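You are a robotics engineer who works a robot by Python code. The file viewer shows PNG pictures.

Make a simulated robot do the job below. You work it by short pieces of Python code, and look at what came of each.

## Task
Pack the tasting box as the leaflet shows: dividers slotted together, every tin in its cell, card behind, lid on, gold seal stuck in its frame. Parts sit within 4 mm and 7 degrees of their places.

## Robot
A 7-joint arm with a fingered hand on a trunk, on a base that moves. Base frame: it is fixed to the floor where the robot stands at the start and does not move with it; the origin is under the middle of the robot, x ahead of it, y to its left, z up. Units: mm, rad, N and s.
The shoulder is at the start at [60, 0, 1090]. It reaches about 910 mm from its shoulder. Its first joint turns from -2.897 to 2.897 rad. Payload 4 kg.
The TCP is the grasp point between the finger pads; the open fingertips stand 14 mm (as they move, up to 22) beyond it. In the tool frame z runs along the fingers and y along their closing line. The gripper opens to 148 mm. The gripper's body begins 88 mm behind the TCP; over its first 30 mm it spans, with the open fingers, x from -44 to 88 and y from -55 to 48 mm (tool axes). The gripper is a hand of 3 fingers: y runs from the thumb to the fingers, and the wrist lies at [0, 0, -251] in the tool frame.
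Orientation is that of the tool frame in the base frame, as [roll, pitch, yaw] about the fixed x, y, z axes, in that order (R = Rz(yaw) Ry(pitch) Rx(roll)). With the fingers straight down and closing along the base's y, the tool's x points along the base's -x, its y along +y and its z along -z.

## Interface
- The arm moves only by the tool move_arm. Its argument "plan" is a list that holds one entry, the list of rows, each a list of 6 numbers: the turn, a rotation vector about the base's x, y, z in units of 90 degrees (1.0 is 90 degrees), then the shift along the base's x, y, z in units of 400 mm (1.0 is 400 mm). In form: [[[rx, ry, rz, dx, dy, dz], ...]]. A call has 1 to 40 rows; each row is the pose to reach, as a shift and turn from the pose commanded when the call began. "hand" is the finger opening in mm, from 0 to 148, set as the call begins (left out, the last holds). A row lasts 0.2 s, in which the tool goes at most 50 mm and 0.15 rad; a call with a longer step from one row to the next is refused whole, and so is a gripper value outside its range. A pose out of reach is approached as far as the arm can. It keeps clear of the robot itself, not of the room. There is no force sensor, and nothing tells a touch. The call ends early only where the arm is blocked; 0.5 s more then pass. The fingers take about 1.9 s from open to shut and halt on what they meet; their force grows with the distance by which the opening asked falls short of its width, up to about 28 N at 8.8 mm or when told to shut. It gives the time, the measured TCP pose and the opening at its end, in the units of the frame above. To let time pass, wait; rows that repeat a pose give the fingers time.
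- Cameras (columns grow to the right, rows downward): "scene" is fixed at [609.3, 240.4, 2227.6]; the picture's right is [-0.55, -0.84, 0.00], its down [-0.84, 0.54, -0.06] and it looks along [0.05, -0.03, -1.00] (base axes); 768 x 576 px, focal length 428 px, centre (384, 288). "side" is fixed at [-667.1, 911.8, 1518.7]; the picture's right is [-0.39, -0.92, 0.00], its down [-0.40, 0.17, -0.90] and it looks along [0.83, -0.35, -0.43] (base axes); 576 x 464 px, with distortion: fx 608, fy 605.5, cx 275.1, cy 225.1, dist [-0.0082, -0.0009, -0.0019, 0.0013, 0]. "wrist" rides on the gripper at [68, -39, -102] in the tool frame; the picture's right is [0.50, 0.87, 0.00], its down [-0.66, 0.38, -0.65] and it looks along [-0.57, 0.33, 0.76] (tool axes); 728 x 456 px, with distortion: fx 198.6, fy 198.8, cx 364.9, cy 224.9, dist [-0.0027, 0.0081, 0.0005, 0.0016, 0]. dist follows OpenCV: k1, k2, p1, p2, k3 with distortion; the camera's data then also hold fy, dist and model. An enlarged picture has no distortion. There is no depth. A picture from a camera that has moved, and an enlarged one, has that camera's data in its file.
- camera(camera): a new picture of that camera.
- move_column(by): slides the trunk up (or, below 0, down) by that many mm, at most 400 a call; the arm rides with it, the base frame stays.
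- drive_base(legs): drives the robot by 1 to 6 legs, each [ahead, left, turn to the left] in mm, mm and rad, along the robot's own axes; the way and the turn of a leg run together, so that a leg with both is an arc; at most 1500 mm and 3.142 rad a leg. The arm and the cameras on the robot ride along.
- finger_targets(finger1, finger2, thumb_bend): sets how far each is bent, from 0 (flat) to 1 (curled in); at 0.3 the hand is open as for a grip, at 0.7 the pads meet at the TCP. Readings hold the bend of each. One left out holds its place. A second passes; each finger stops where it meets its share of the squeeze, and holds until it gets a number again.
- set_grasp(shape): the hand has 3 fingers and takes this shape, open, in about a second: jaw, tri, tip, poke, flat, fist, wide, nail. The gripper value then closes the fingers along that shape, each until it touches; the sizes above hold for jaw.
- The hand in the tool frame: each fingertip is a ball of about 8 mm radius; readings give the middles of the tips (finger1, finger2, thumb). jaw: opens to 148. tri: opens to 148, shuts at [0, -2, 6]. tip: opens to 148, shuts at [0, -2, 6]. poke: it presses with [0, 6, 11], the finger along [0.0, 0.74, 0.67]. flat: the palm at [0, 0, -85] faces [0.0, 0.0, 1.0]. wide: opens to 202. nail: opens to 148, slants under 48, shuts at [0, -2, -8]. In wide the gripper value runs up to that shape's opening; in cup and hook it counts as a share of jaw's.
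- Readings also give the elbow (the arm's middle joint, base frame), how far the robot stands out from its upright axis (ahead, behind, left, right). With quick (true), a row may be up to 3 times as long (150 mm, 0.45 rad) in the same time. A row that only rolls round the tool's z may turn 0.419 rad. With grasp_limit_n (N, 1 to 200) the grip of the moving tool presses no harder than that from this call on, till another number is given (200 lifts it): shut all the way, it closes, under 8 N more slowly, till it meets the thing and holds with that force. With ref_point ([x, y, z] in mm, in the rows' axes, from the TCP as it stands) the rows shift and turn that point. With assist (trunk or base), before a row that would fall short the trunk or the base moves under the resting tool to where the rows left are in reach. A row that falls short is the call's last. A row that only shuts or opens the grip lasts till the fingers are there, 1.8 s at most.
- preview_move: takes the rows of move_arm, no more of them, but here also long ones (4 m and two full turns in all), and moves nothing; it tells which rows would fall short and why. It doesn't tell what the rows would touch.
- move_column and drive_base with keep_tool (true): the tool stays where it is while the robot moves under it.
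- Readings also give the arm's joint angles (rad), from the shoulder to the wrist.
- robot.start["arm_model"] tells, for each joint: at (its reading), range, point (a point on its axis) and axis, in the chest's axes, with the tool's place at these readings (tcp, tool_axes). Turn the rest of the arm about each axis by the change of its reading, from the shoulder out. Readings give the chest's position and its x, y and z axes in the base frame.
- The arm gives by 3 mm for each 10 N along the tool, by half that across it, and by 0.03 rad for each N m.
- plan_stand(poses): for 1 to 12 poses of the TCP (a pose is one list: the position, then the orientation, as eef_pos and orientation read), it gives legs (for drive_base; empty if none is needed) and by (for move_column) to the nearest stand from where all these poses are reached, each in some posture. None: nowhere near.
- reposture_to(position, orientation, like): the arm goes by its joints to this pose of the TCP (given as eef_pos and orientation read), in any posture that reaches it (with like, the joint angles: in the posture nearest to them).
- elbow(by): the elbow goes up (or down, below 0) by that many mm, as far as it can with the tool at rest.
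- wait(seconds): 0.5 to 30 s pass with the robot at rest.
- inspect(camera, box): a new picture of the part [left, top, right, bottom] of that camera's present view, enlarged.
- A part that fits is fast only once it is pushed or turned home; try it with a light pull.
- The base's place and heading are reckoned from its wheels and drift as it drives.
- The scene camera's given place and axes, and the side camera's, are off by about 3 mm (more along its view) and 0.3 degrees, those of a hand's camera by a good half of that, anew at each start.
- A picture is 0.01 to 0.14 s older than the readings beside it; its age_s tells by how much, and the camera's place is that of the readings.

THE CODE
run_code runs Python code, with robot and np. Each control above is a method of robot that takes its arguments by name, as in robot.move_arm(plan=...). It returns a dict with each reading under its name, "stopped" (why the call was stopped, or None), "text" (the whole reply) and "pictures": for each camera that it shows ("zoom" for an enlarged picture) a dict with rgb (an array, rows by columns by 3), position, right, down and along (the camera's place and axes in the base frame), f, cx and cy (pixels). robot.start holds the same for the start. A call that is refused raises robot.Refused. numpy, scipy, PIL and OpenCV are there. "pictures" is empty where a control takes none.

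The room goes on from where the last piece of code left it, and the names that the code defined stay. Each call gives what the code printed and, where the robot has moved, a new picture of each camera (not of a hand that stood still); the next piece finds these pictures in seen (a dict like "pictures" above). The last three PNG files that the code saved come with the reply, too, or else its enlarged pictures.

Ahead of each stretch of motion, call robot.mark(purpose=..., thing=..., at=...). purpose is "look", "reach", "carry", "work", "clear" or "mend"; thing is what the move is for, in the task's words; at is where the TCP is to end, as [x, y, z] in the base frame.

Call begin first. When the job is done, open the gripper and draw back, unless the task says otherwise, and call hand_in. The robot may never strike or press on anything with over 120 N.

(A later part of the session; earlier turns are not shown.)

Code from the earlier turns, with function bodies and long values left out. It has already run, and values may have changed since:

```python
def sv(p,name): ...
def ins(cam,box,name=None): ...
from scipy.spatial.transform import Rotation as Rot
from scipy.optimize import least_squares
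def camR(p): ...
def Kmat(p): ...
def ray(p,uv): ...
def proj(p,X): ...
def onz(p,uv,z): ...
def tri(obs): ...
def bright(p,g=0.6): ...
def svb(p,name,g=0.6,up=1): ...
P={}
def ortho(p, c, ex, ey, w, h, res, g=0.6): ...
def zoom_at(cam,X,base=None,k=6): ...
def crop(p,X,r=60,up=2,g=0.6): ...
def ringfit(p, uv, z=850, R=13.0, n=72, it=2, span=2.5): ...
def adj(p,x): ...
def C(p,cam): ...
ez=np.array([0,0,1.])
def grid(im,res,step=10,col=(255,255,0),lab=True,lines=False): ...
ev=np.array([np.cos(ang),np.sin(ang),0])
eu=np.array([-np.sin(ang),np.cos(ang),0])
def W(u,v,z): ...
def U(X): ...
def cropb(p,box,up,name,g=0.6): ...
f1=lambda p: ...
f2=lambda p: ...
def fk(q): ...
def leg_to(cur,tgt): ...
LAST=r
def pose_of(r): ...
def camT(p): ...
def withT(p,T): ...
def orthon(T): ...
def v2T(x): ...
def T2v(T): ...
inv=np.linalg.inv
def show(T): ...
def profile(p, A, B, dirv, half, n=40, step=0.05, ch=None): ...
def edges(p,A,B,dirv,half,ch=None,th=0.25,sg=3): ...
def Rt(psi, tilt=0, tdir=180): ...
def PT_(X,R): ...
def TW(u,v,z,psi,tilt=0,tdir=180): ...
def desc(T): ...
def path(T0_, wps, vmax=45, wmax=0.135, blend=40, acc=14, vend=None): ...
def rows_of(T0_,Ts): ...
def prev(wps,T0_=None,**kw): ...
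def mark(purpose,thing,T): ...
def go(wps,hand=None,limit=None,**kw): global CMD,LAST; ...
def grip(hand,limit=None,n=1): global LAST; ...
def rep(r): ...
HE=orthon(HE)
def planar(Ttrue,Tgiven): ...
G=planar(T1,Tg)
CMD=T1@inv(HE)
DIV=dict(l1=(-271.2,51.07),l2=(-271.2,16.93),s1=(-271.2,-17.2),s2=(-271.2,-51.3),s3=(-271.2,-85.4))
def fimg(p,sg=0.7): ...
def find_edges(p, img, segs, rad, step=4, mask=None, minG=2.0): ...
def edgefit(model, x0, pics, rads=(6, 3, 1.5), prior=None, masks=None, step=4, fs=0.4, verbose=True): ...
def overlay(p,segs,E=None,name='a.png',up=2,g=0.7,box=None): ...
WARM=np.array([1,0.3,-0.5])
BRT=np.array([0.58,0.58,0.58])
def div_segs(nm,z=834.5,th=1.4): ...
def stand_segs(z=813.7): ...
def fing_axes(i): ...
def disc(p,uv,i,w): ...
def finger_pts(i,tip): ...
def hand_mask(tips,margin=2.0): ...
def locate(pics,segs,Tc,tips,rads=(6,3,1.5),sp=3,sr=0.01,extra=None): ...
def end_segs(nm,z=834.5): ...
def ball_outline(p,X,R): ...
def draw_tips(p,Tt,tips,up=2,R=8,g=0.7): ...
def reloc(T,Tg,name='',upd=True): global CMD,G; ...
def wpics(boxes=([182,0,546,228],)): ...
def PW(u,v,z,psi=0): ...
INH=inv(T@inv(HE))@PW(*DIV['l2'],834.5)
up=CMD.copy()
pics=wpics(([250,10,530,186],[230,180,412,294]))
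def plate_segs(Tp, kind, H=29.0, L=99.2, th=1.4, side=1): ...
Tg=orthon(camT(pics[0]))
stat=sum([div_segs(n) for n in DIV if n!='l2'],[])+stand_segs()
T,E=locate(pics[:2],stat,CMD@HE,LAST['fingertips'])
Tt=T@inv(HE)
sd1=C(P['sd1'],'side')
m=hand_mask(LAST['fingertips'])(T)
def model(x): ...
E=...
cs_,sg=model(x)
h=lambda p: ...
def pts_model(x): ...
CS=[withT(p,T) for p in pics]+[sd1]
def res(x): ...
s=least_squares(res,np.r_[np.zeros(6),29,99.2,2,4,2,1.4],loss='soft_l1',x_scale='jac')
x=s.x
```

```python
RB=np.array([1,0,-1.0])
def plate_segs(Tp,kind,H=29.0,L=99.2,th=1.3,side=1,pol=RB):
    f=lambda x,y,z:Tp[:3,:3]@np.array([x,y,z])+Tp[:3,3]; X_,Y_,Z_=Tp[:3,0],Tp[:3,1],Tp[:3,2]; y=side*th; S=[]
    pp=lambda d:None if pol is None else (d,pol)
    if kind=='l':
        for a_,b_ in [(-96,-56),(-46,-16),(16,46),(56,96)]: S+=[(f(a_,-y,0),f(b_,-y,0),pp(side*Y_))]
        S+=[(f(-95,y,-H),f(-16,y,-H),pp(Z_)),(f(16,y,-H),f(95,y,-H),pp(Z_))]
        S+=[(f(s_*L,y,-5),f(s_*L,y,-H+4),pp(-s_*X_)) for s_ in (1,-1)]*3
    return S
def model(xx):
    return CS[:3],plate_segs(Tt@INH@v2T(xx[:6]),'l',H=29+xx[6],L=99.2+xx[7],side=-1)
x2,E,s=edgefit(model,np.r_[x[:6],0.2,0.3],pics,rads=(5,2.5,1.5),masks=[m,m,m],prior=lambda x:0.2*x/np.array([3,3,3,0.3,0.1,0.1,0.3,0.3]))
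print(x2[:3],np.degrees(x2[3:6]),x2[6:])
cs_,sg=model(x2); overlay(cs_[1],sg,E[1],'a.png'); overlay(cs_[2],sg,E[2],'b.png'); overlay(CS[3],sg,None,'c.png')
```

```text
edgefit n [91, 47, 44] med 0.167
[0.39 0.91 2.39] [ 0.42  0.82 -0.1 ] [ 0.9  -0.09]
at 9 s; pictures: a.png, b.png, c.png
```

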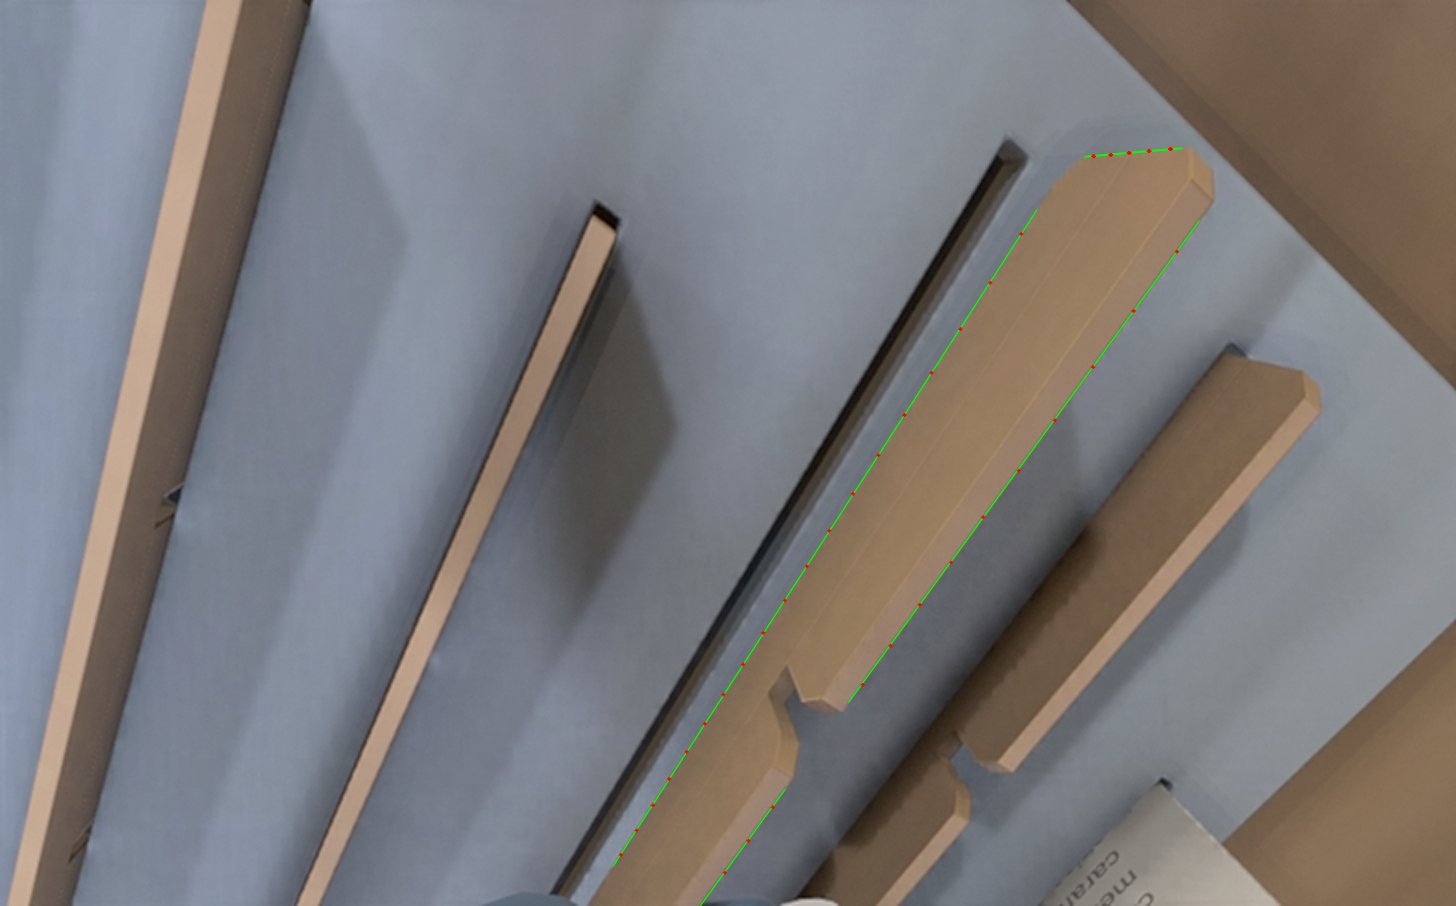

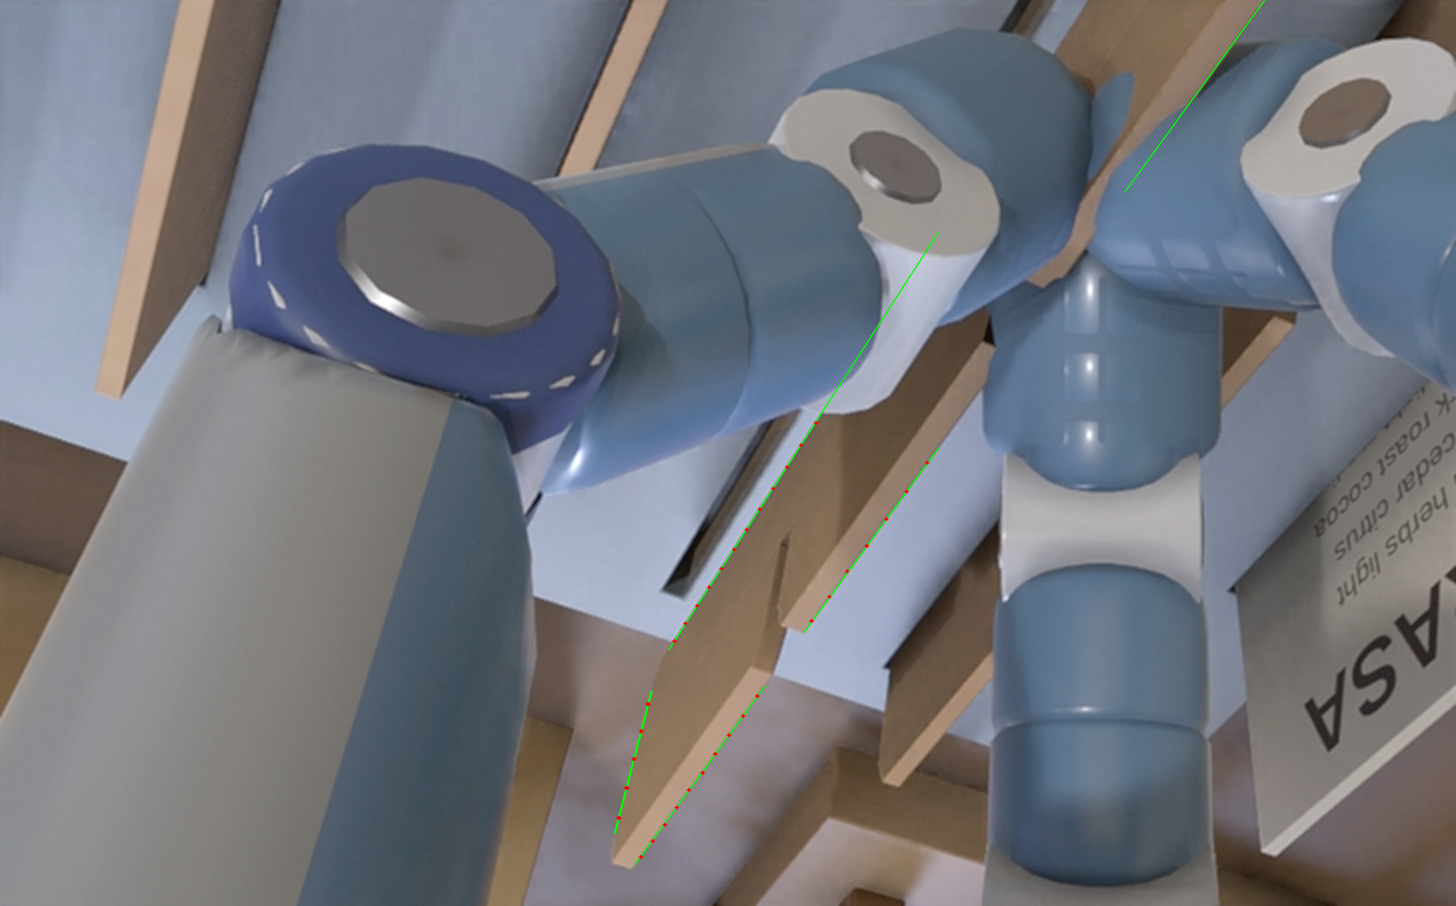

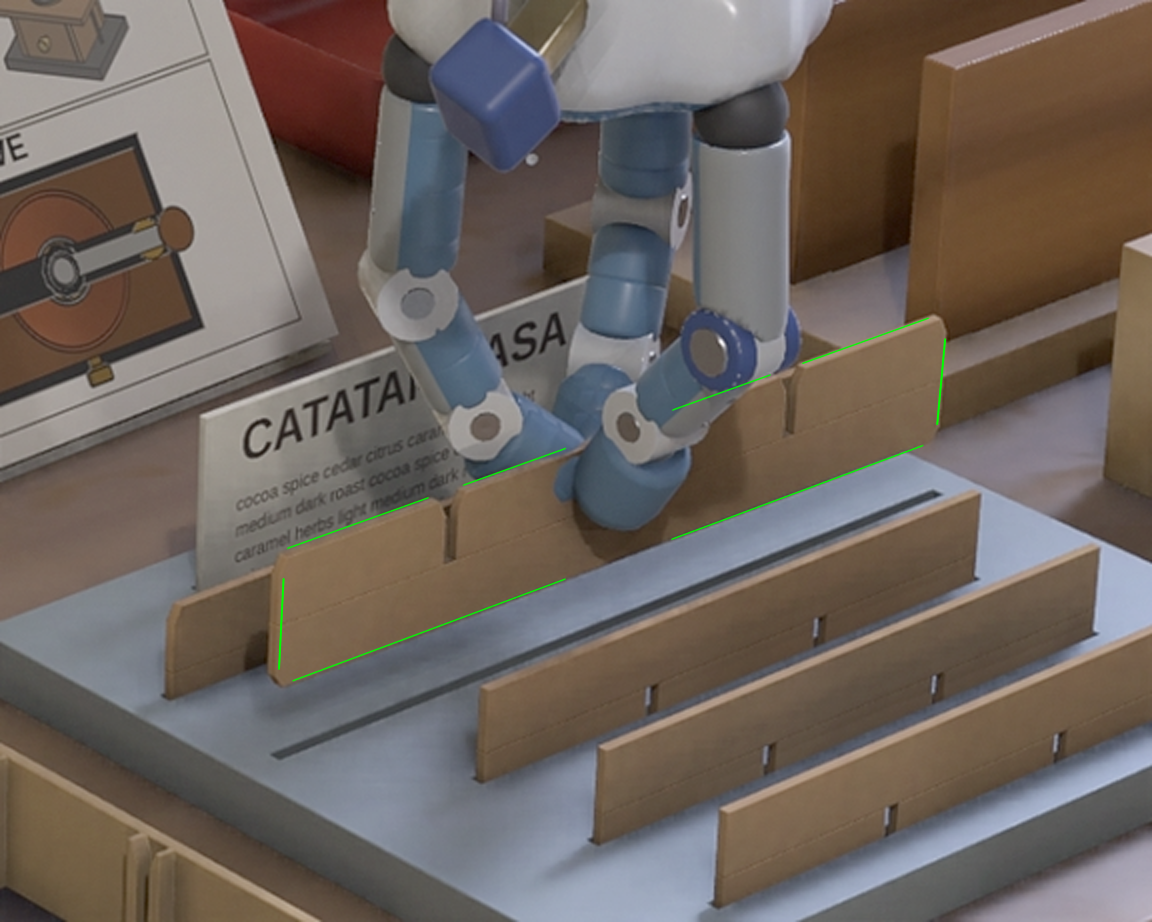

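```python
reloc(T,Tg,'l2lift')
INH=INH@v2T(np.r_[0.4,1.0,1.9,np.radians([0.2,0.75,-0.1])])
HD=29.5; ZB=834.9
def tool_for(Tp): return Tp@inv(INH)
tgt=tool_for(PW(0,25.4,ZB+HD+7))
mark('carry','long divider',tool_for(PW(0,25.4,834.5)))
w1_=CMD.copy(); w1_[2,3]=tgt[2,3]+12; w2_=tgt.copy(); w2_[2,3]+=12
r=go([(w1_,25),(w2_,45),(tgt,20)],blend=[12,12])
pics=wpics(([250,10,530,186],[200,150,480,326])); svb(pics[1],'a.png',0.7,up=2); svb(pics[2],'b.png',0.7,up=2)
```

```text
vision [-264.34   20.81  856.41   -0.21    0.24 -172.72] | minus cmd [ 0.02  1.01 -0.12 -0.02]
t 12.0 read [  4.69  27.95 867.58  -0.39   0.84  62.72] cmd [  7.35  27.54 870.01  -0.08   0.72] open 1.9 tips [[5.6, 4.1, 4.8], [-5.2, 4.6, 5.3], [0.2, -7.8, 4.4]] q [-0.895, 0.869, -0.047, 1.325, 0.04, 0.963, 0.845] stop None
at 12 s; pictures: scene, wrist, side, a.png, b.png
```

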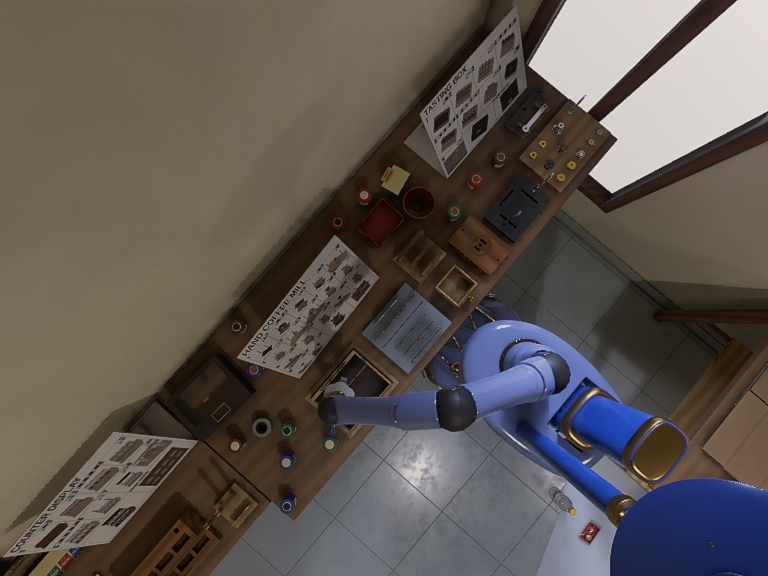

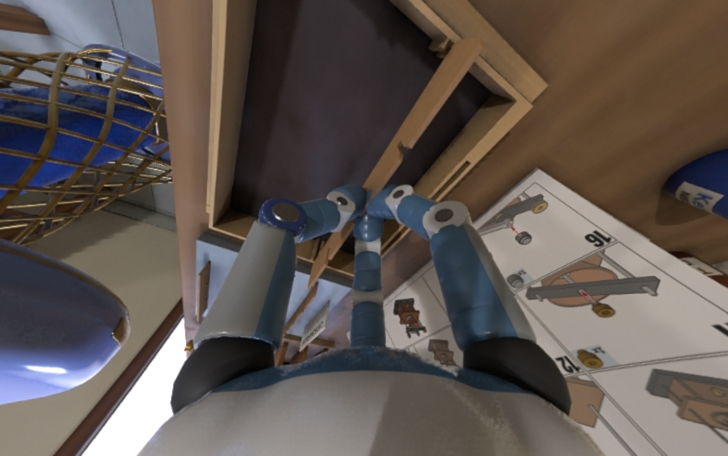

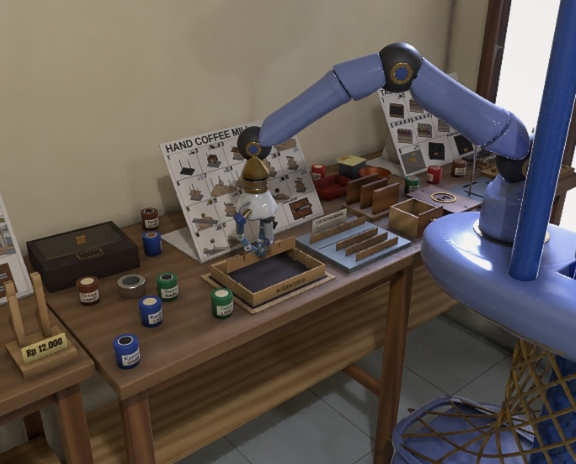

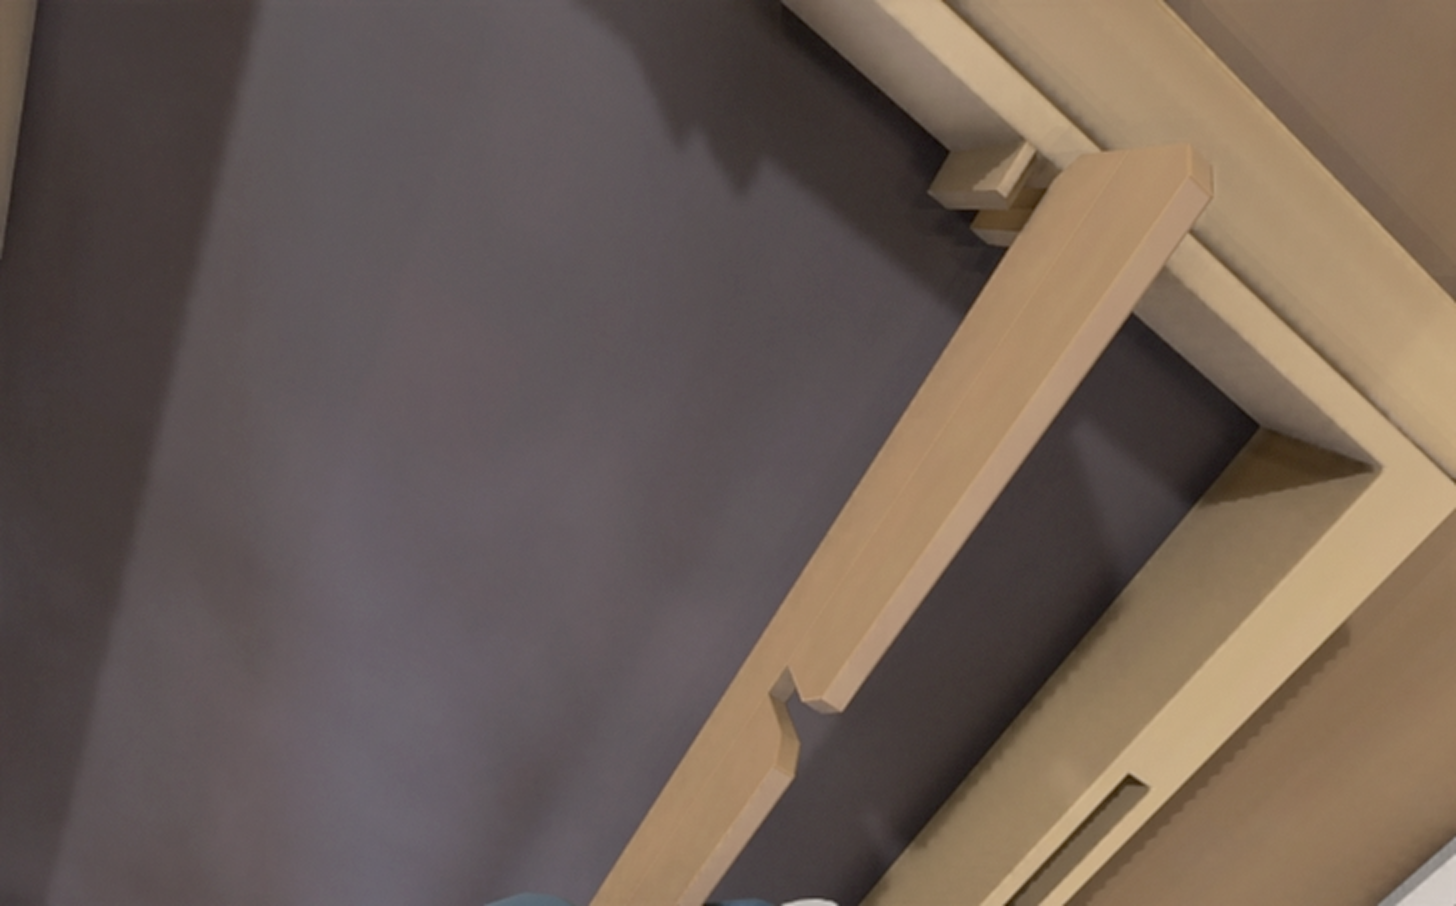

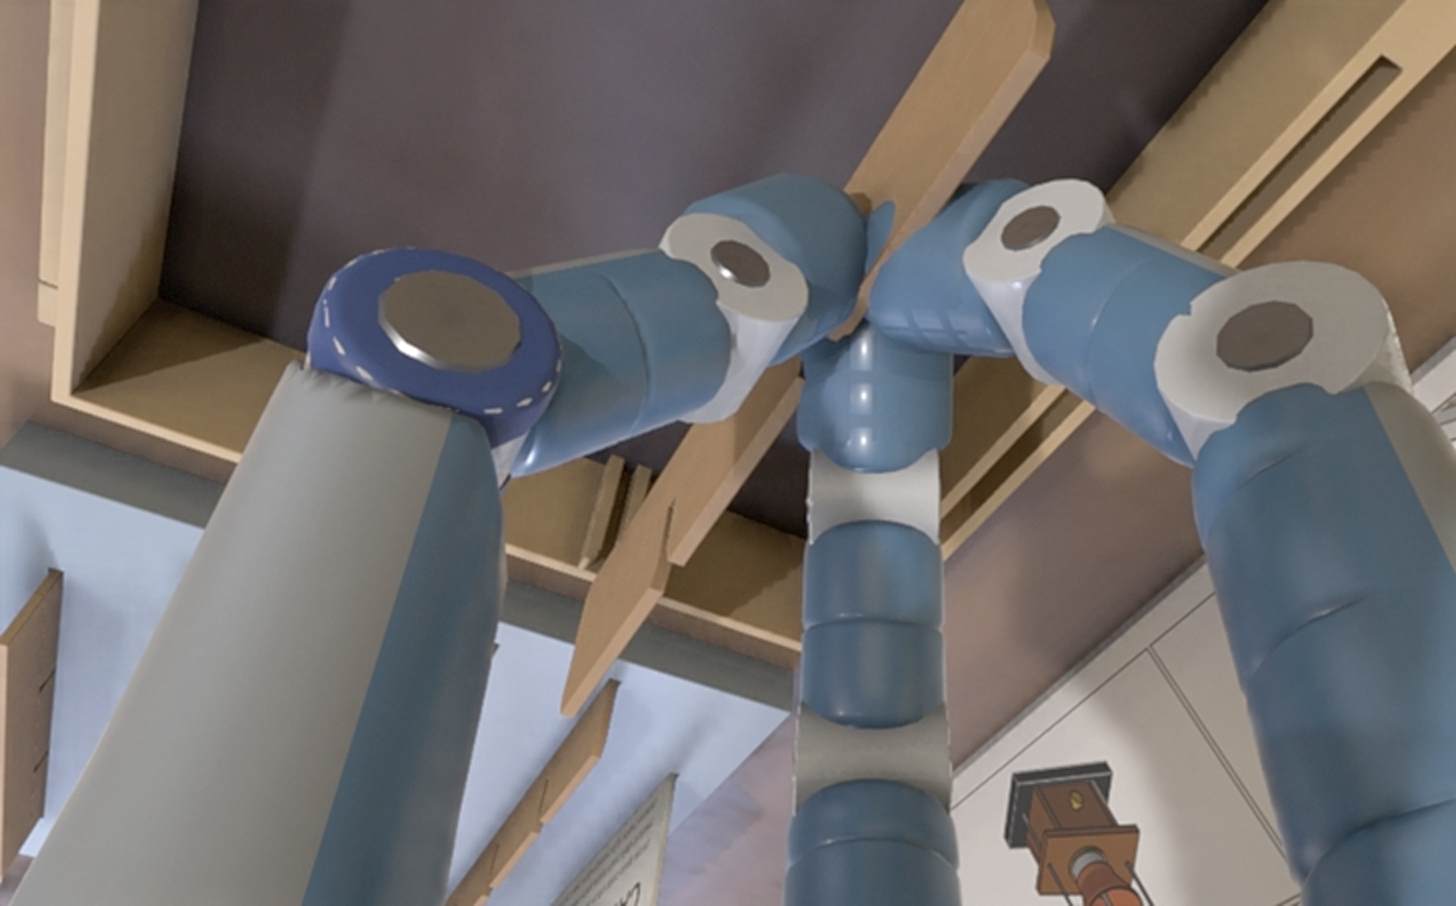

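```python
BX=dict(ui=100.15,uo=103.1,vb=74.77,vf=-74.77,vbo=85.4,vfo=-77.75,zf=804.5)
def box_segs(floor=True,zf=None,TB=np.eye(4)):
    b=BX; z=ZB; zf=b['zf'] if zf is None else zf; S=[]; B=BRT
    for s_ in (1,-1):
        for v0,v1 in ((-73,-32),(-19,19),(32,73)):
            S.append((W(s_*b['ui'],v0,z),W(s_*b['ui'],v1,z),(s_*eu,B)))
            if floor: S.append((W(s_*b['ui'],v0,zf),W(s_*b['ui'],v1,zf),(ez,B)))
        S.append((W(s_*b['uo'],-76,z),W(s_*b['uo'],84,z),(-s_*eu,B)))
    S+=[(W(-98,b['vb'],z),W(98,b['vb'],z),(ev,B)),(W(-98,b['vf'],z),W(98,b['vf'],z),(-ev,B)),(W(-102,b['vbo'],z),W(102,b['vbo'],z),(-ev,B)),(W(-102,b['vfo'],z),W(102,b['vfo'],z),(ev,B))]
    S+=[(W(-60,77.85,z),W(60,77.85,z),(-ev,B)),(W(-60,82.2,z),W(60,82.2,z),(ev,B))]
    if floor: S+=[(W(-98,b['vb'],zf),W(98,b['vb'],zf),(ez,B)),(W(-98,b['vf'],zf),W(98,b['vf'],zf),(ez,B))]
    return S
def plate_mask(Tp,Tc,L=101,H=31):
    Ti=inv(Tp); o=(Ti@Tc)[:3,3]
    def m(X):
        x=(Ti@np.r_[X,1])[:3]
        for y in (-3,0,3):
            if (o[1]-y)*(x[1]-y)<0:
                p=o+(x-o)*(y-o[1])/(x[1]-o[1])
                if abs(p[0])<L and -H<p[2]<2: return True
        return False
    return m
Tg=orthon(camT(pics[0])); Tc=G@Tg
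m=hand_mask(LAST['fingertips'])(Tc); pm=plate_mask(Tc@inv(HE)@INH,Tc); mm=lambda X:m(X) or pm(X)
model=lambda x:([withT(p,Tc@v2T(x[:6])) for p in pics],box_segs(zf=804.5+x[6]))
x,E,s=edgefit(model,np.zeros(7),pics[:1],(5,3),masks=[mm],prior=lambda x:0.3*np.r_[x[:3]/3,x[3:6]/0.01,x[6]/2])
x,E,s=edgefit(model,x,pics,(3,1.5),masks=[mm]*3,prior=lambda x:0.3*np.r_[x[:3]/3,x[3:6]/0.01,x[6]/2])
T=Tc@v2T(x[:6]); print('floor',804.5+x[6],desc(T@inv(HE)))
def fit_plate(pics,T,kind,side,INH0,rads=(4,2,1.5),H=29.5,L=99.2,pol=RB):
    m=hand_mask(LAST['fingertips'])(T); Tp0=T@inv(HE)@INH0
    model=lambda x:([withT(p,T) for p in pics],plate_segs(Tp0@v2T(x),kind,H=H,L=L,side=side,pol=pol))
    x,E,s=edgefit(model,np.zeros(6),pics,rads,masks=[m]*len(pics),prior=lambda x:0.5*x/np.array([1,1,1,0.1,0.02,0.02]))
    print('plate moved in hand',x[:3],np.degrees(x[3:])); return INH0@v2T(x),E
def pdesc(Tp): return np.r_[U(Tp[:3,3]),np.degrees(Rot.from_matrix(PW(0,0,0)[:3,:3].T@Tp[:3,:3]).as_euler('xyz'))]
IN2,E2=fit_plate(pics,T,'l',-1,INH); Tp=T@inv(HE)@IN2; print('plate',pdesc(Tp))
sg=box_segs(zf=804.5+x[6])+plate_segs(Tp,'l',H=29.5,side=-1)
overlay(withT(pics[1],T),sg,E[1],'a.png'); overlay(withT(pics[2],T),sg,E[2],'b.png')
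z=C(zoom_at('side',CMD[:3,3]-[0,0,20]),'side'); overlay(z,sg,None,'c.png')
```

```text
edgefit n [255] med 0.106
edgefit n [279, 94, 151] med 0.195
floor 805.3199615831827 [  8.51  26.9  868.49  -0.34   0.9   58.5 ]
edgefit n [88, 46, 48] med 0.317
plate moved in hand [-1.07  1.05 -1.34] [-1.19 -0.85 -0.08]
plate [  2.23  25.78 868.56  -1.66  -0.9   -0.33]
at 12 s; pictures: a.png, b.png, c.png
```

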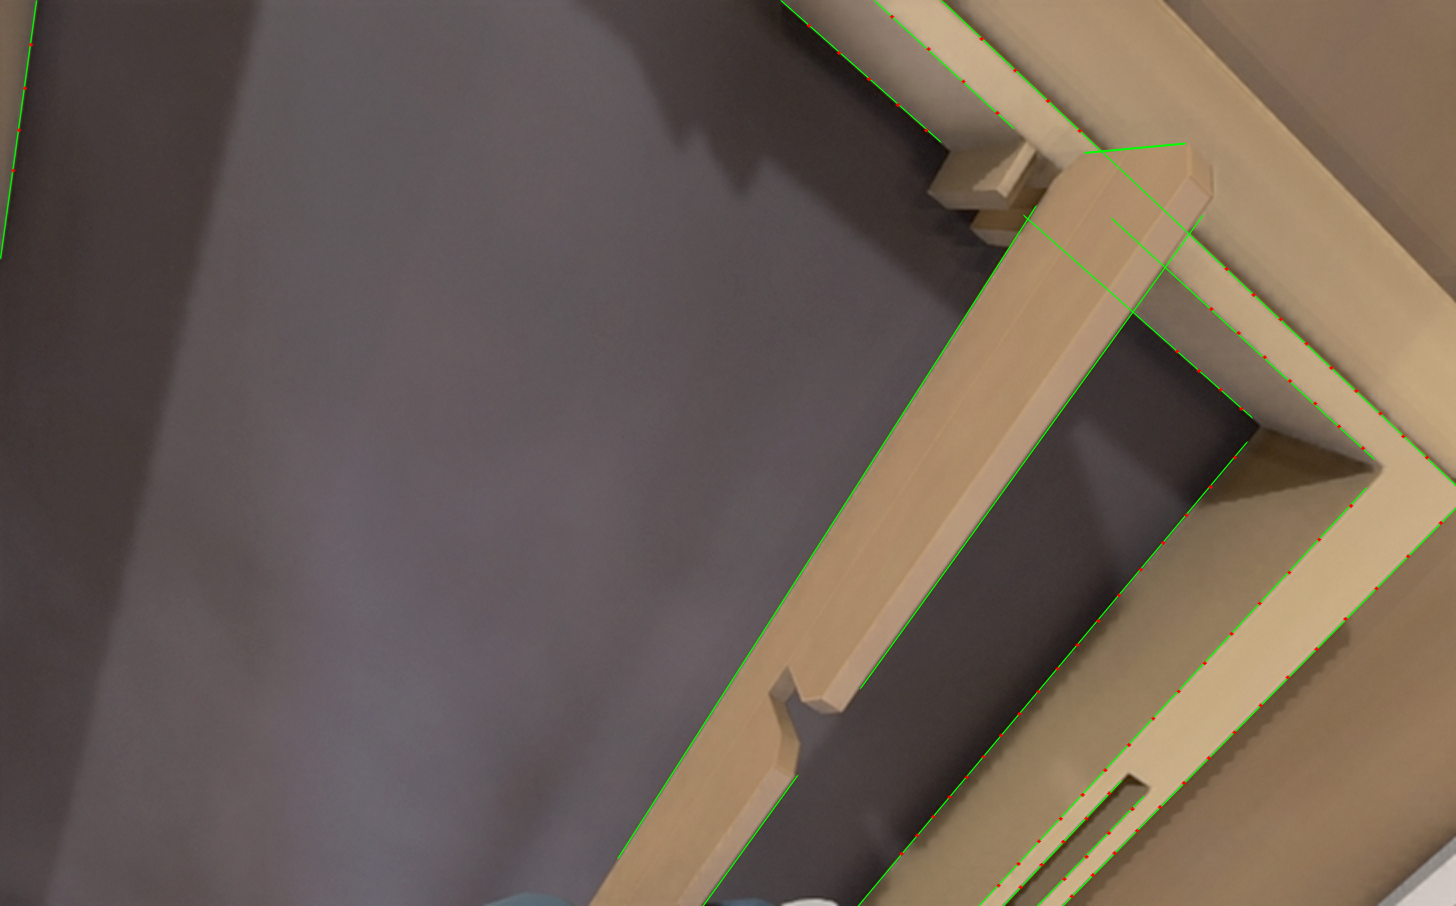

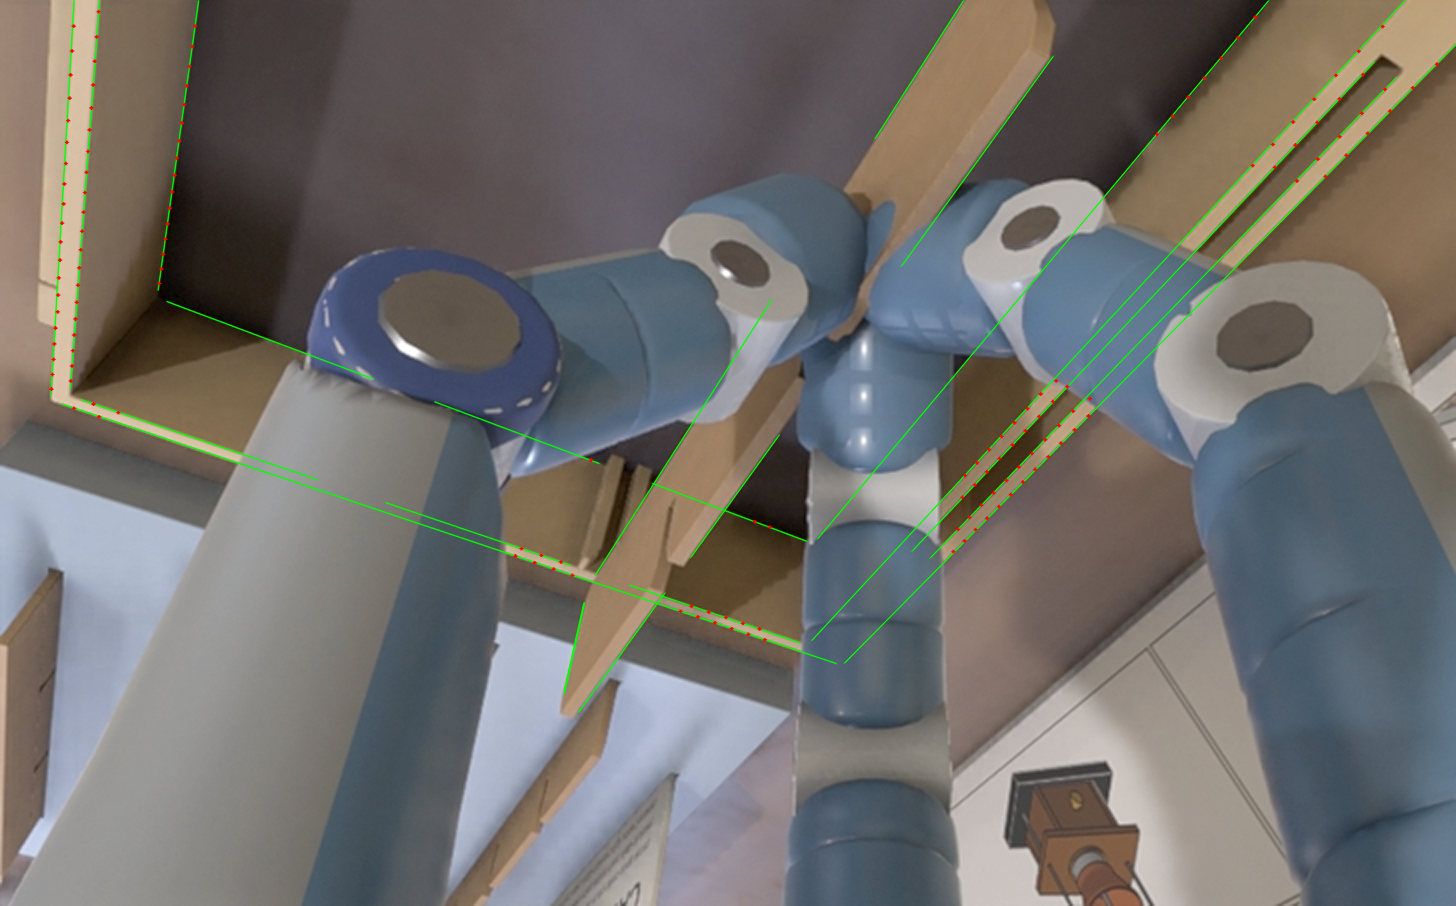

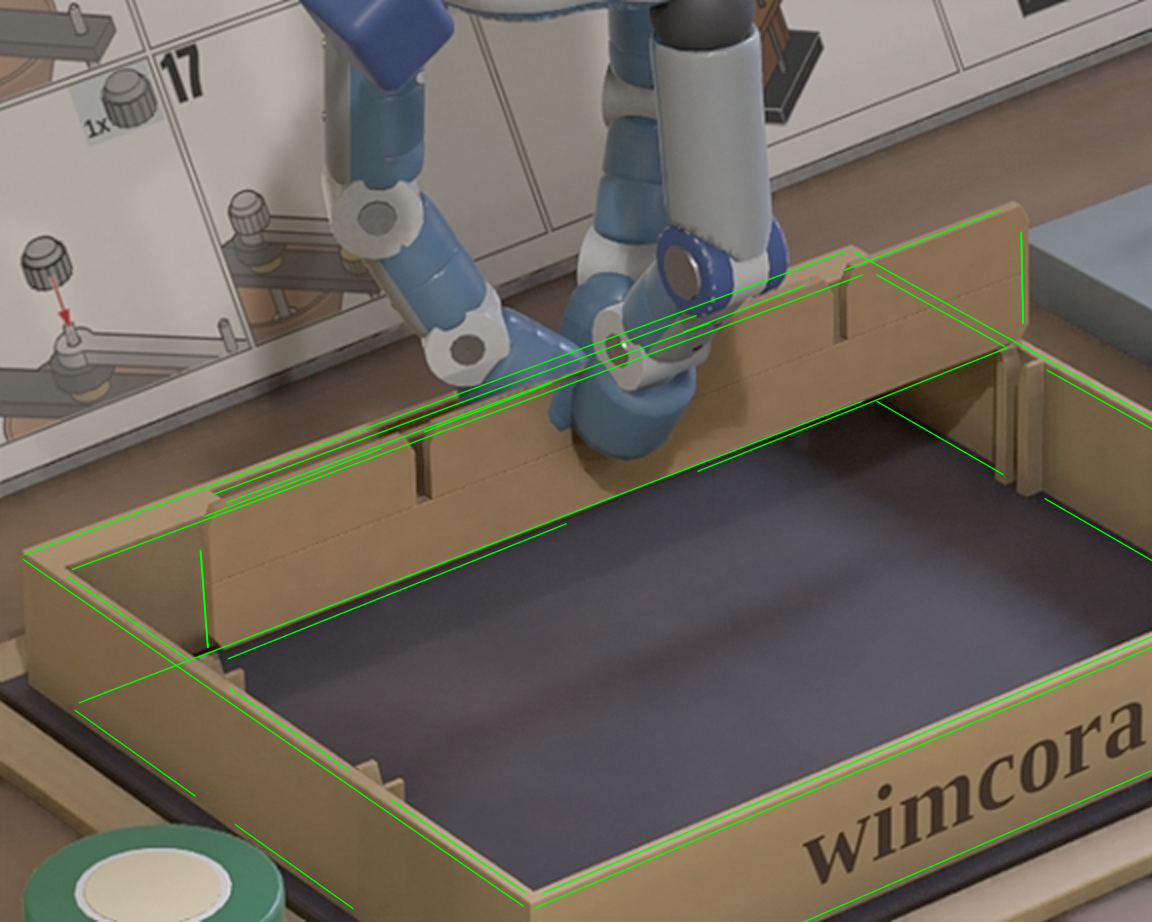

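```python
BX['zf']=805.3
def box_side_segs():
    b=BX; z=ZB; zf=b['zf']; B=BRT
    return [(W(-102,b['vbo'],z),W(102,b['vbo'],z),None),(W(-98,b['vf'],z),W(98,b['vf'],z),(-ev,B)),(W(b['ui'],-72,z),W(b['ui'],15,z),(eu,B)),(W(-b['uo'],-76,z),W(-b['uo'],10,z),None),
      (W(-98,b['vb'],zf),W(50,b['vb'],zf),(ez,B)),(W(-b['ui'],72,zf),W(-b['ui'],33,zf),(ez,B)),(W(-b['ui'],19,zf),W(-b['ui'],-19,zf),(ez,B)),
      (W(b['uo'],b['vbo'],z-2),W(b['uo'],b['vbo'],zf+2),None),(W(-b['uo'],b['vfo'],z-2),W(-b['uo'],b['vfo'],zf+2),None),(W(b['uo'],-76,zf),W(b['uo'],84,zf),(ez,B)),(W(-102,b['vfo'],zf),W(102,b['vfo'],zf),(ez,B))]
ps=[C(P['box_sdL'],'side'),C(P['box_sdR'],'side')]
def shift(p,d): q=dict(p); q['position']=p['position']+d; return q
model=lambda x:([shift(p,x) for p in ps],box_side_segs())
xs,Es,_=edgefit(model,np.zeros(3),ps,(5,2.5,1.5),prior=lambda x:x*0.3); print('side cam shift',xs); SDS=xs
Tp=T@inv(HE)@INH; print('plate',pdesc(Tp))
overlay(shift(z,SDS),box_side_segs()+plate_segs(Tp,'l',H=29.5,side=-1),None,'c.png')
```

```text
edgefit n [205, 206] med 0.102
side cam shift [-0.06  0.36 -1.11]
plate [  1.17  24.74 869.91  -0.46  -0.05  -0.26]
at 12 s; pictures: c.png
```

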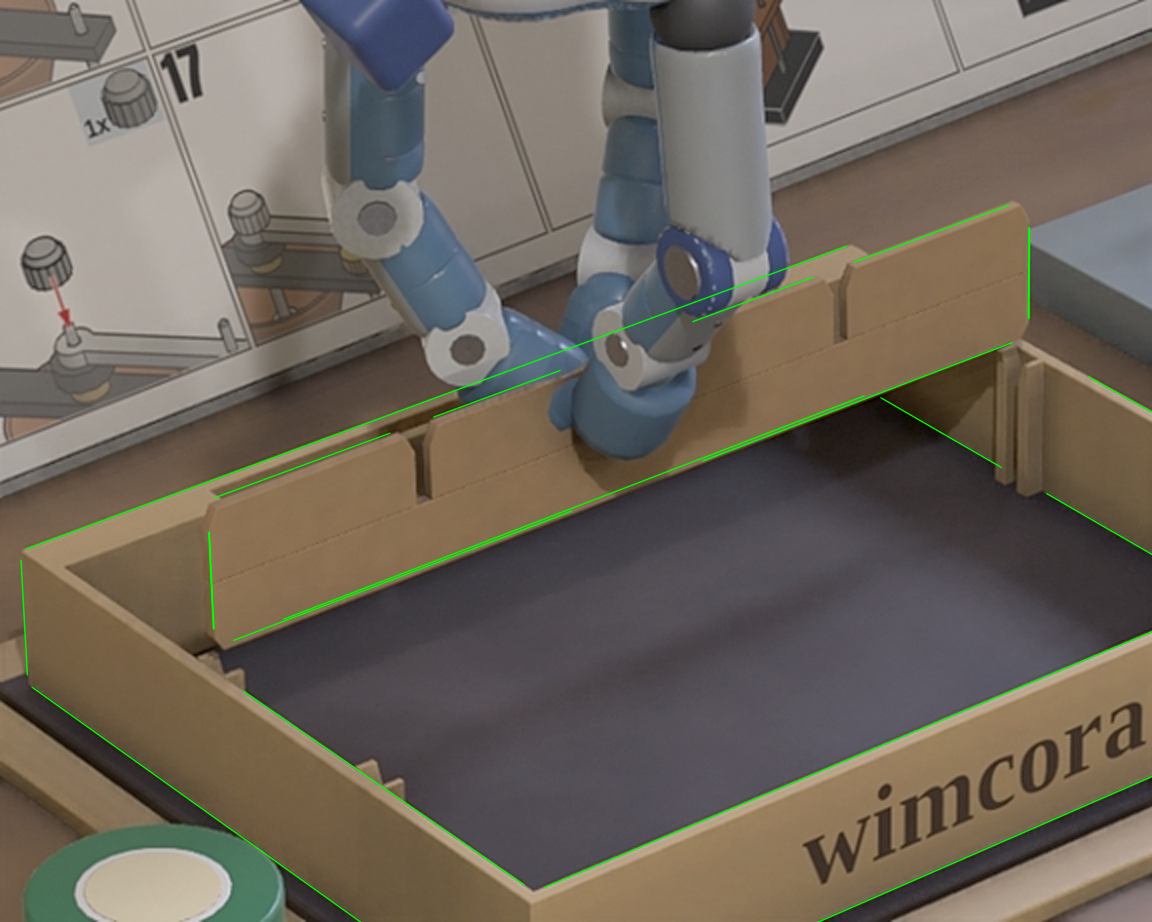

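```python
reloc(T,Tg,'l2hover')
INH=INH@v2T(np.r_[0,0,-0.5,np.radians([0,-0.25,0])])
r=go([(tool_for(PW(0,25.4,ZB+HD+2)),6),(tool_for(PW(0,25.4,ZB+HD-10)),6)],blend=1)
def look_box(extra=None,floor=True,zooms=([250,10,530,186],[200,150,480,326]),segs=None):
    global pics,Tg,T,E
    pics=wpics(zooms); Tg=orthon(camT(pics[0])); Tc=CMD@HE
    m=hand_mask(LAST['fingertips'])(Tc); mm=m if extra is None else (lambda X,e=extra(Tc):m(X) or e(X))
    sg=box_segs(floor) if segs is None else segs
    model=lambda x:([withT(p,Tc@v2T(x)) for p in pics],sg); pr=lambda x:0.3*np.r_[x[:3]/3,x[3:6]/0.01]
    x,E,s=edgefit(model,np.zeros(6),pics[:1],(5,3),masks=[mm],prior=pr,verbose=False)
    x,E,s=edgefit(model,x,pics,(3,1.5),masks=[mm]*len(pics),prior=pr)
    T=Tc@v2T(x); print('tool',desc(T@inv(HE)),'minus cmd',desc(T@inv(HE))[:4]-desc(CMD)[:4]); return T
T=look_box(lambda Tc:plate_mask(Tc@inv(HE)@INH,Tc)); Tp=T@inv(HE)@INH; print(pdesc(Tp))
sg=plate_segs(Tp,'l',H=29.5,side=-1); overlay(withT(pics[1],T),sg,None,'a.png')
z=shift(C(zoom_at('side',CMD[:3,3]-[0,0,20]),'side'),SDS); overlay(z,sg,None,'c.png')
```

```text
vision [  8.51  26.9  868.49  -0.34   0.9   58.5 ] | minus cmd [ 1.16 -0.64 -1.52 -0.26]
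t 12.8 read [  4.43  26.67 854.39   0.07   0.4   94.91] cmd [  7.35  27.54 853.54  -0.08   0.47] open 1.9 tips [[5.6, 4.1, 4.8], [-5.2, 4.6, 5.3], [0.2, -7.8, 4.4]] q [-0.894, 0.881, -0.045, 1.349, 0.038, 0.918, 0.836] stop None
edgefit n [259, 75, 140] med 0.209
tool [  6.87  26.81 854.46   0.15   0.5   77.21] minus cmd [-0.48 -0.73  0.92  0.24]
[ -0.49  24.7  855.33  -0.11  -0.02   0.24]
at 13 s; pictures: scene, wrist, side, a.png, c.png
```

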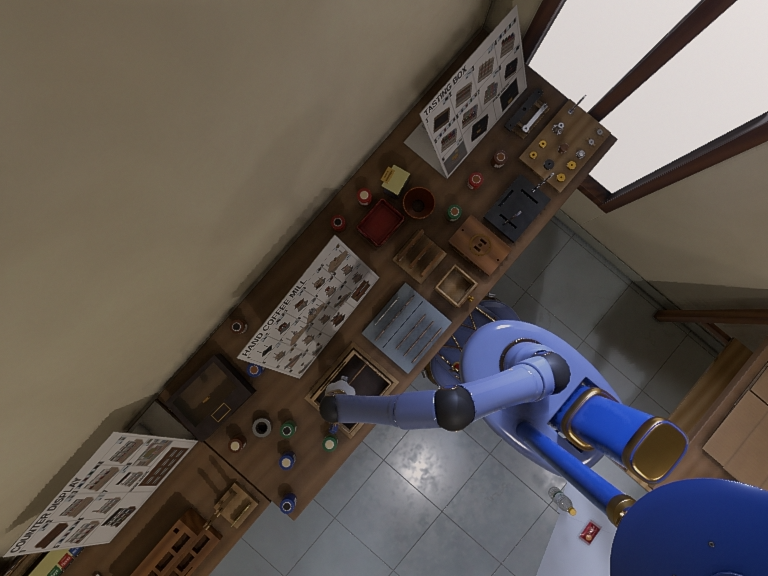

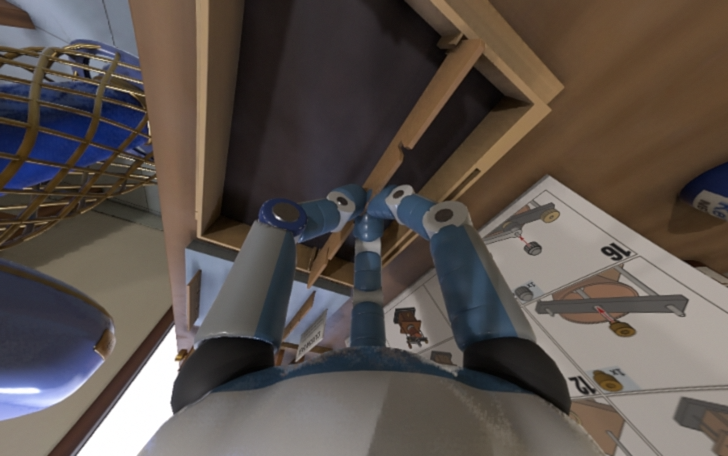

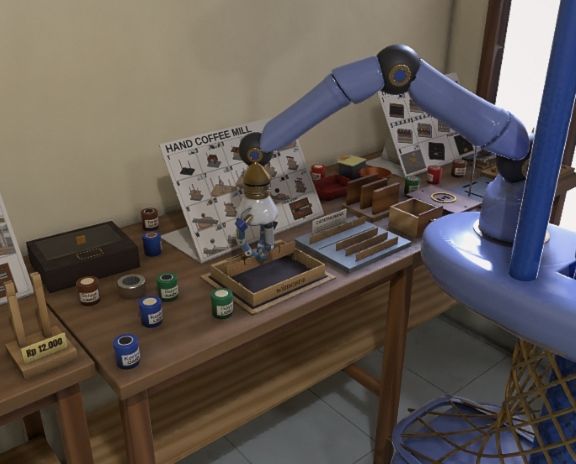

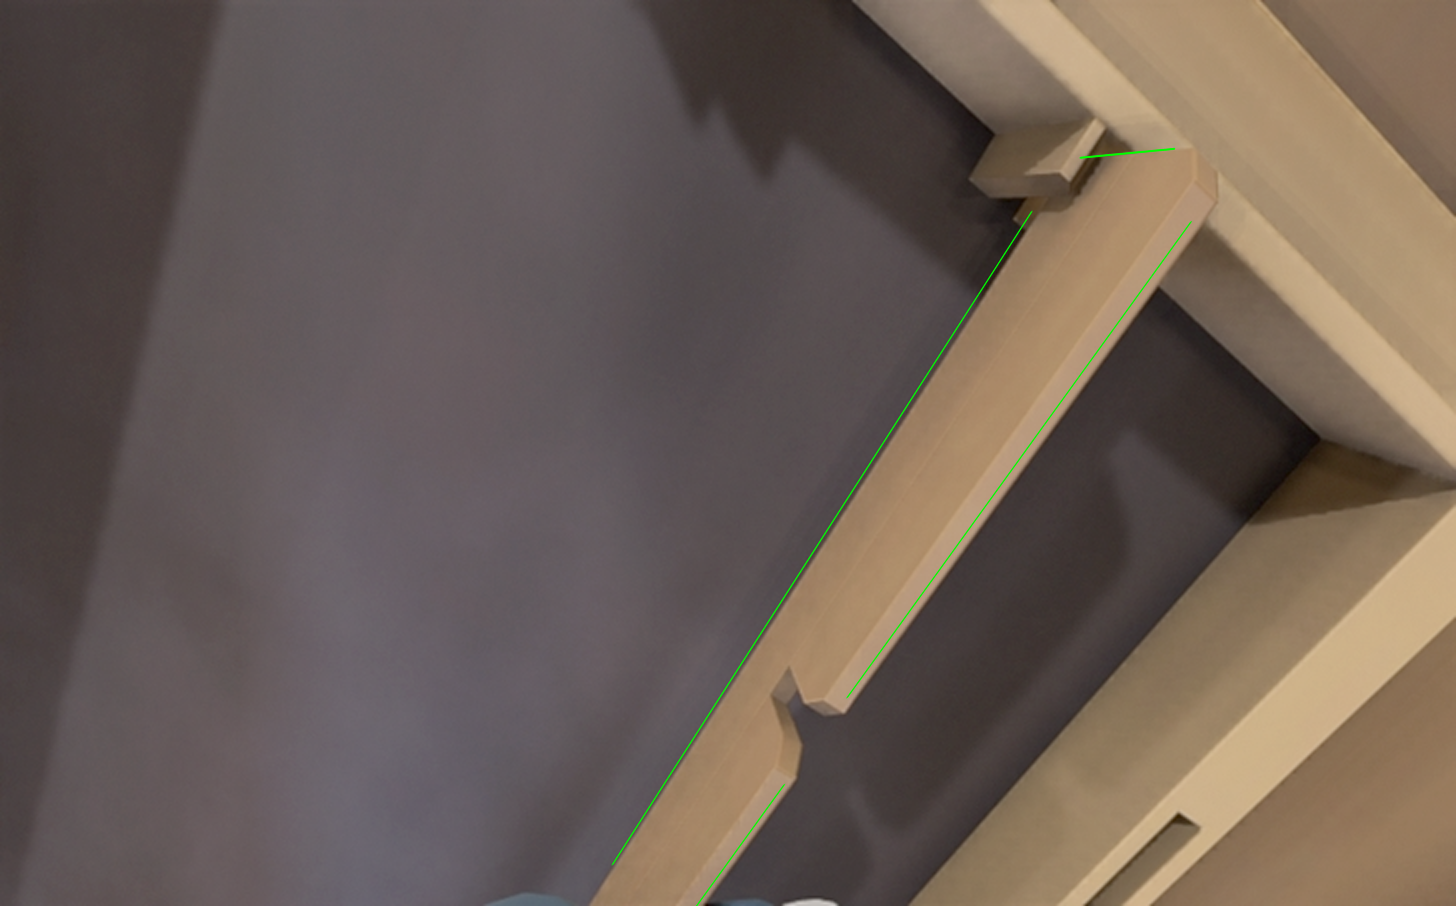

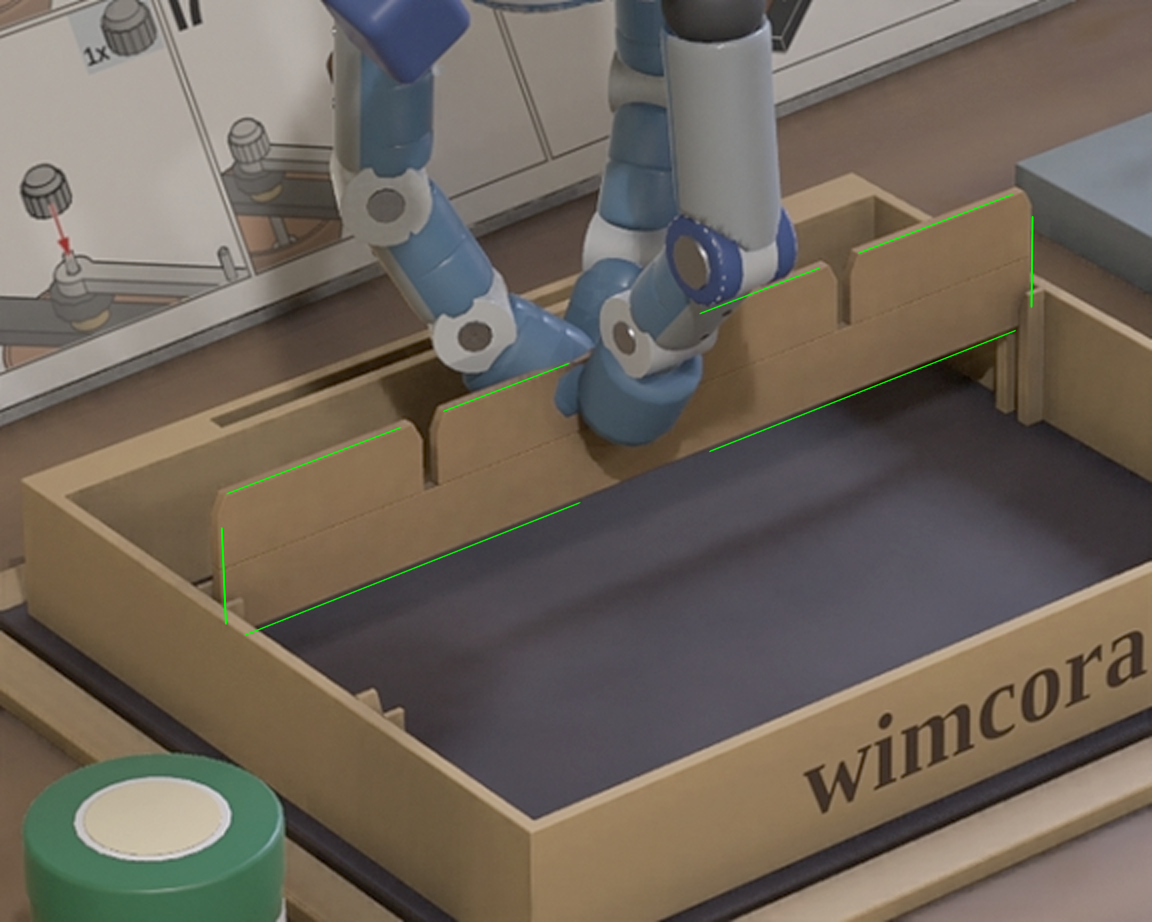

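```python
mark('work','long divider',tool_for(PW(0,25.4,834.5)))
t=CMD.copy(); t[2,3]-=(855.5-833.0); t[:3,3]+=0.4*ev+0.2*eu
r=go([(t,8)])
T=look_box(lambda Tc:plate_mask(Tc@inv(HE)@INH,Tc)); Tp=T@inv(HE)@INH; print(pdesc(Tp))
sg=plate_segs(PW(0,25.4,834.8),'l',H=29.5,side=-1); overlay(withT(pics[1],T),sg,None,'a.png')
z=shift(C(zoom_at('side',CMD[:3,3]-[0,0,10]),'side'),SDS); overlay(z,sg,None,'c.png')
```

```text
t 13.9 read [  5.12  26.45 832.59   0.07   0.32 117.48] cmd [  7.55  27.94 831.04  -0.08   0.47] open 1.8 tips [[5.6, 4.1, 4.8], [-5.2, 4.6, 5.3], [0.2, -7.8, 4.4]] q [-0.894, 0.92, -0.044, 1.346, 0.04, 0.881, 0.836] stop None
edgefit n [301, 49, 132] med 0.202
tool [  7.6   27.05 833.77   0.15   0.44  80.84] minus cmd [ 0.05 -0.89  2.73  0.23]
[  0.24  24.94 834.63  -0.07   0.03   0.23]
at 14 s; pictures: scene, wrist, side, a.png, c.png
```

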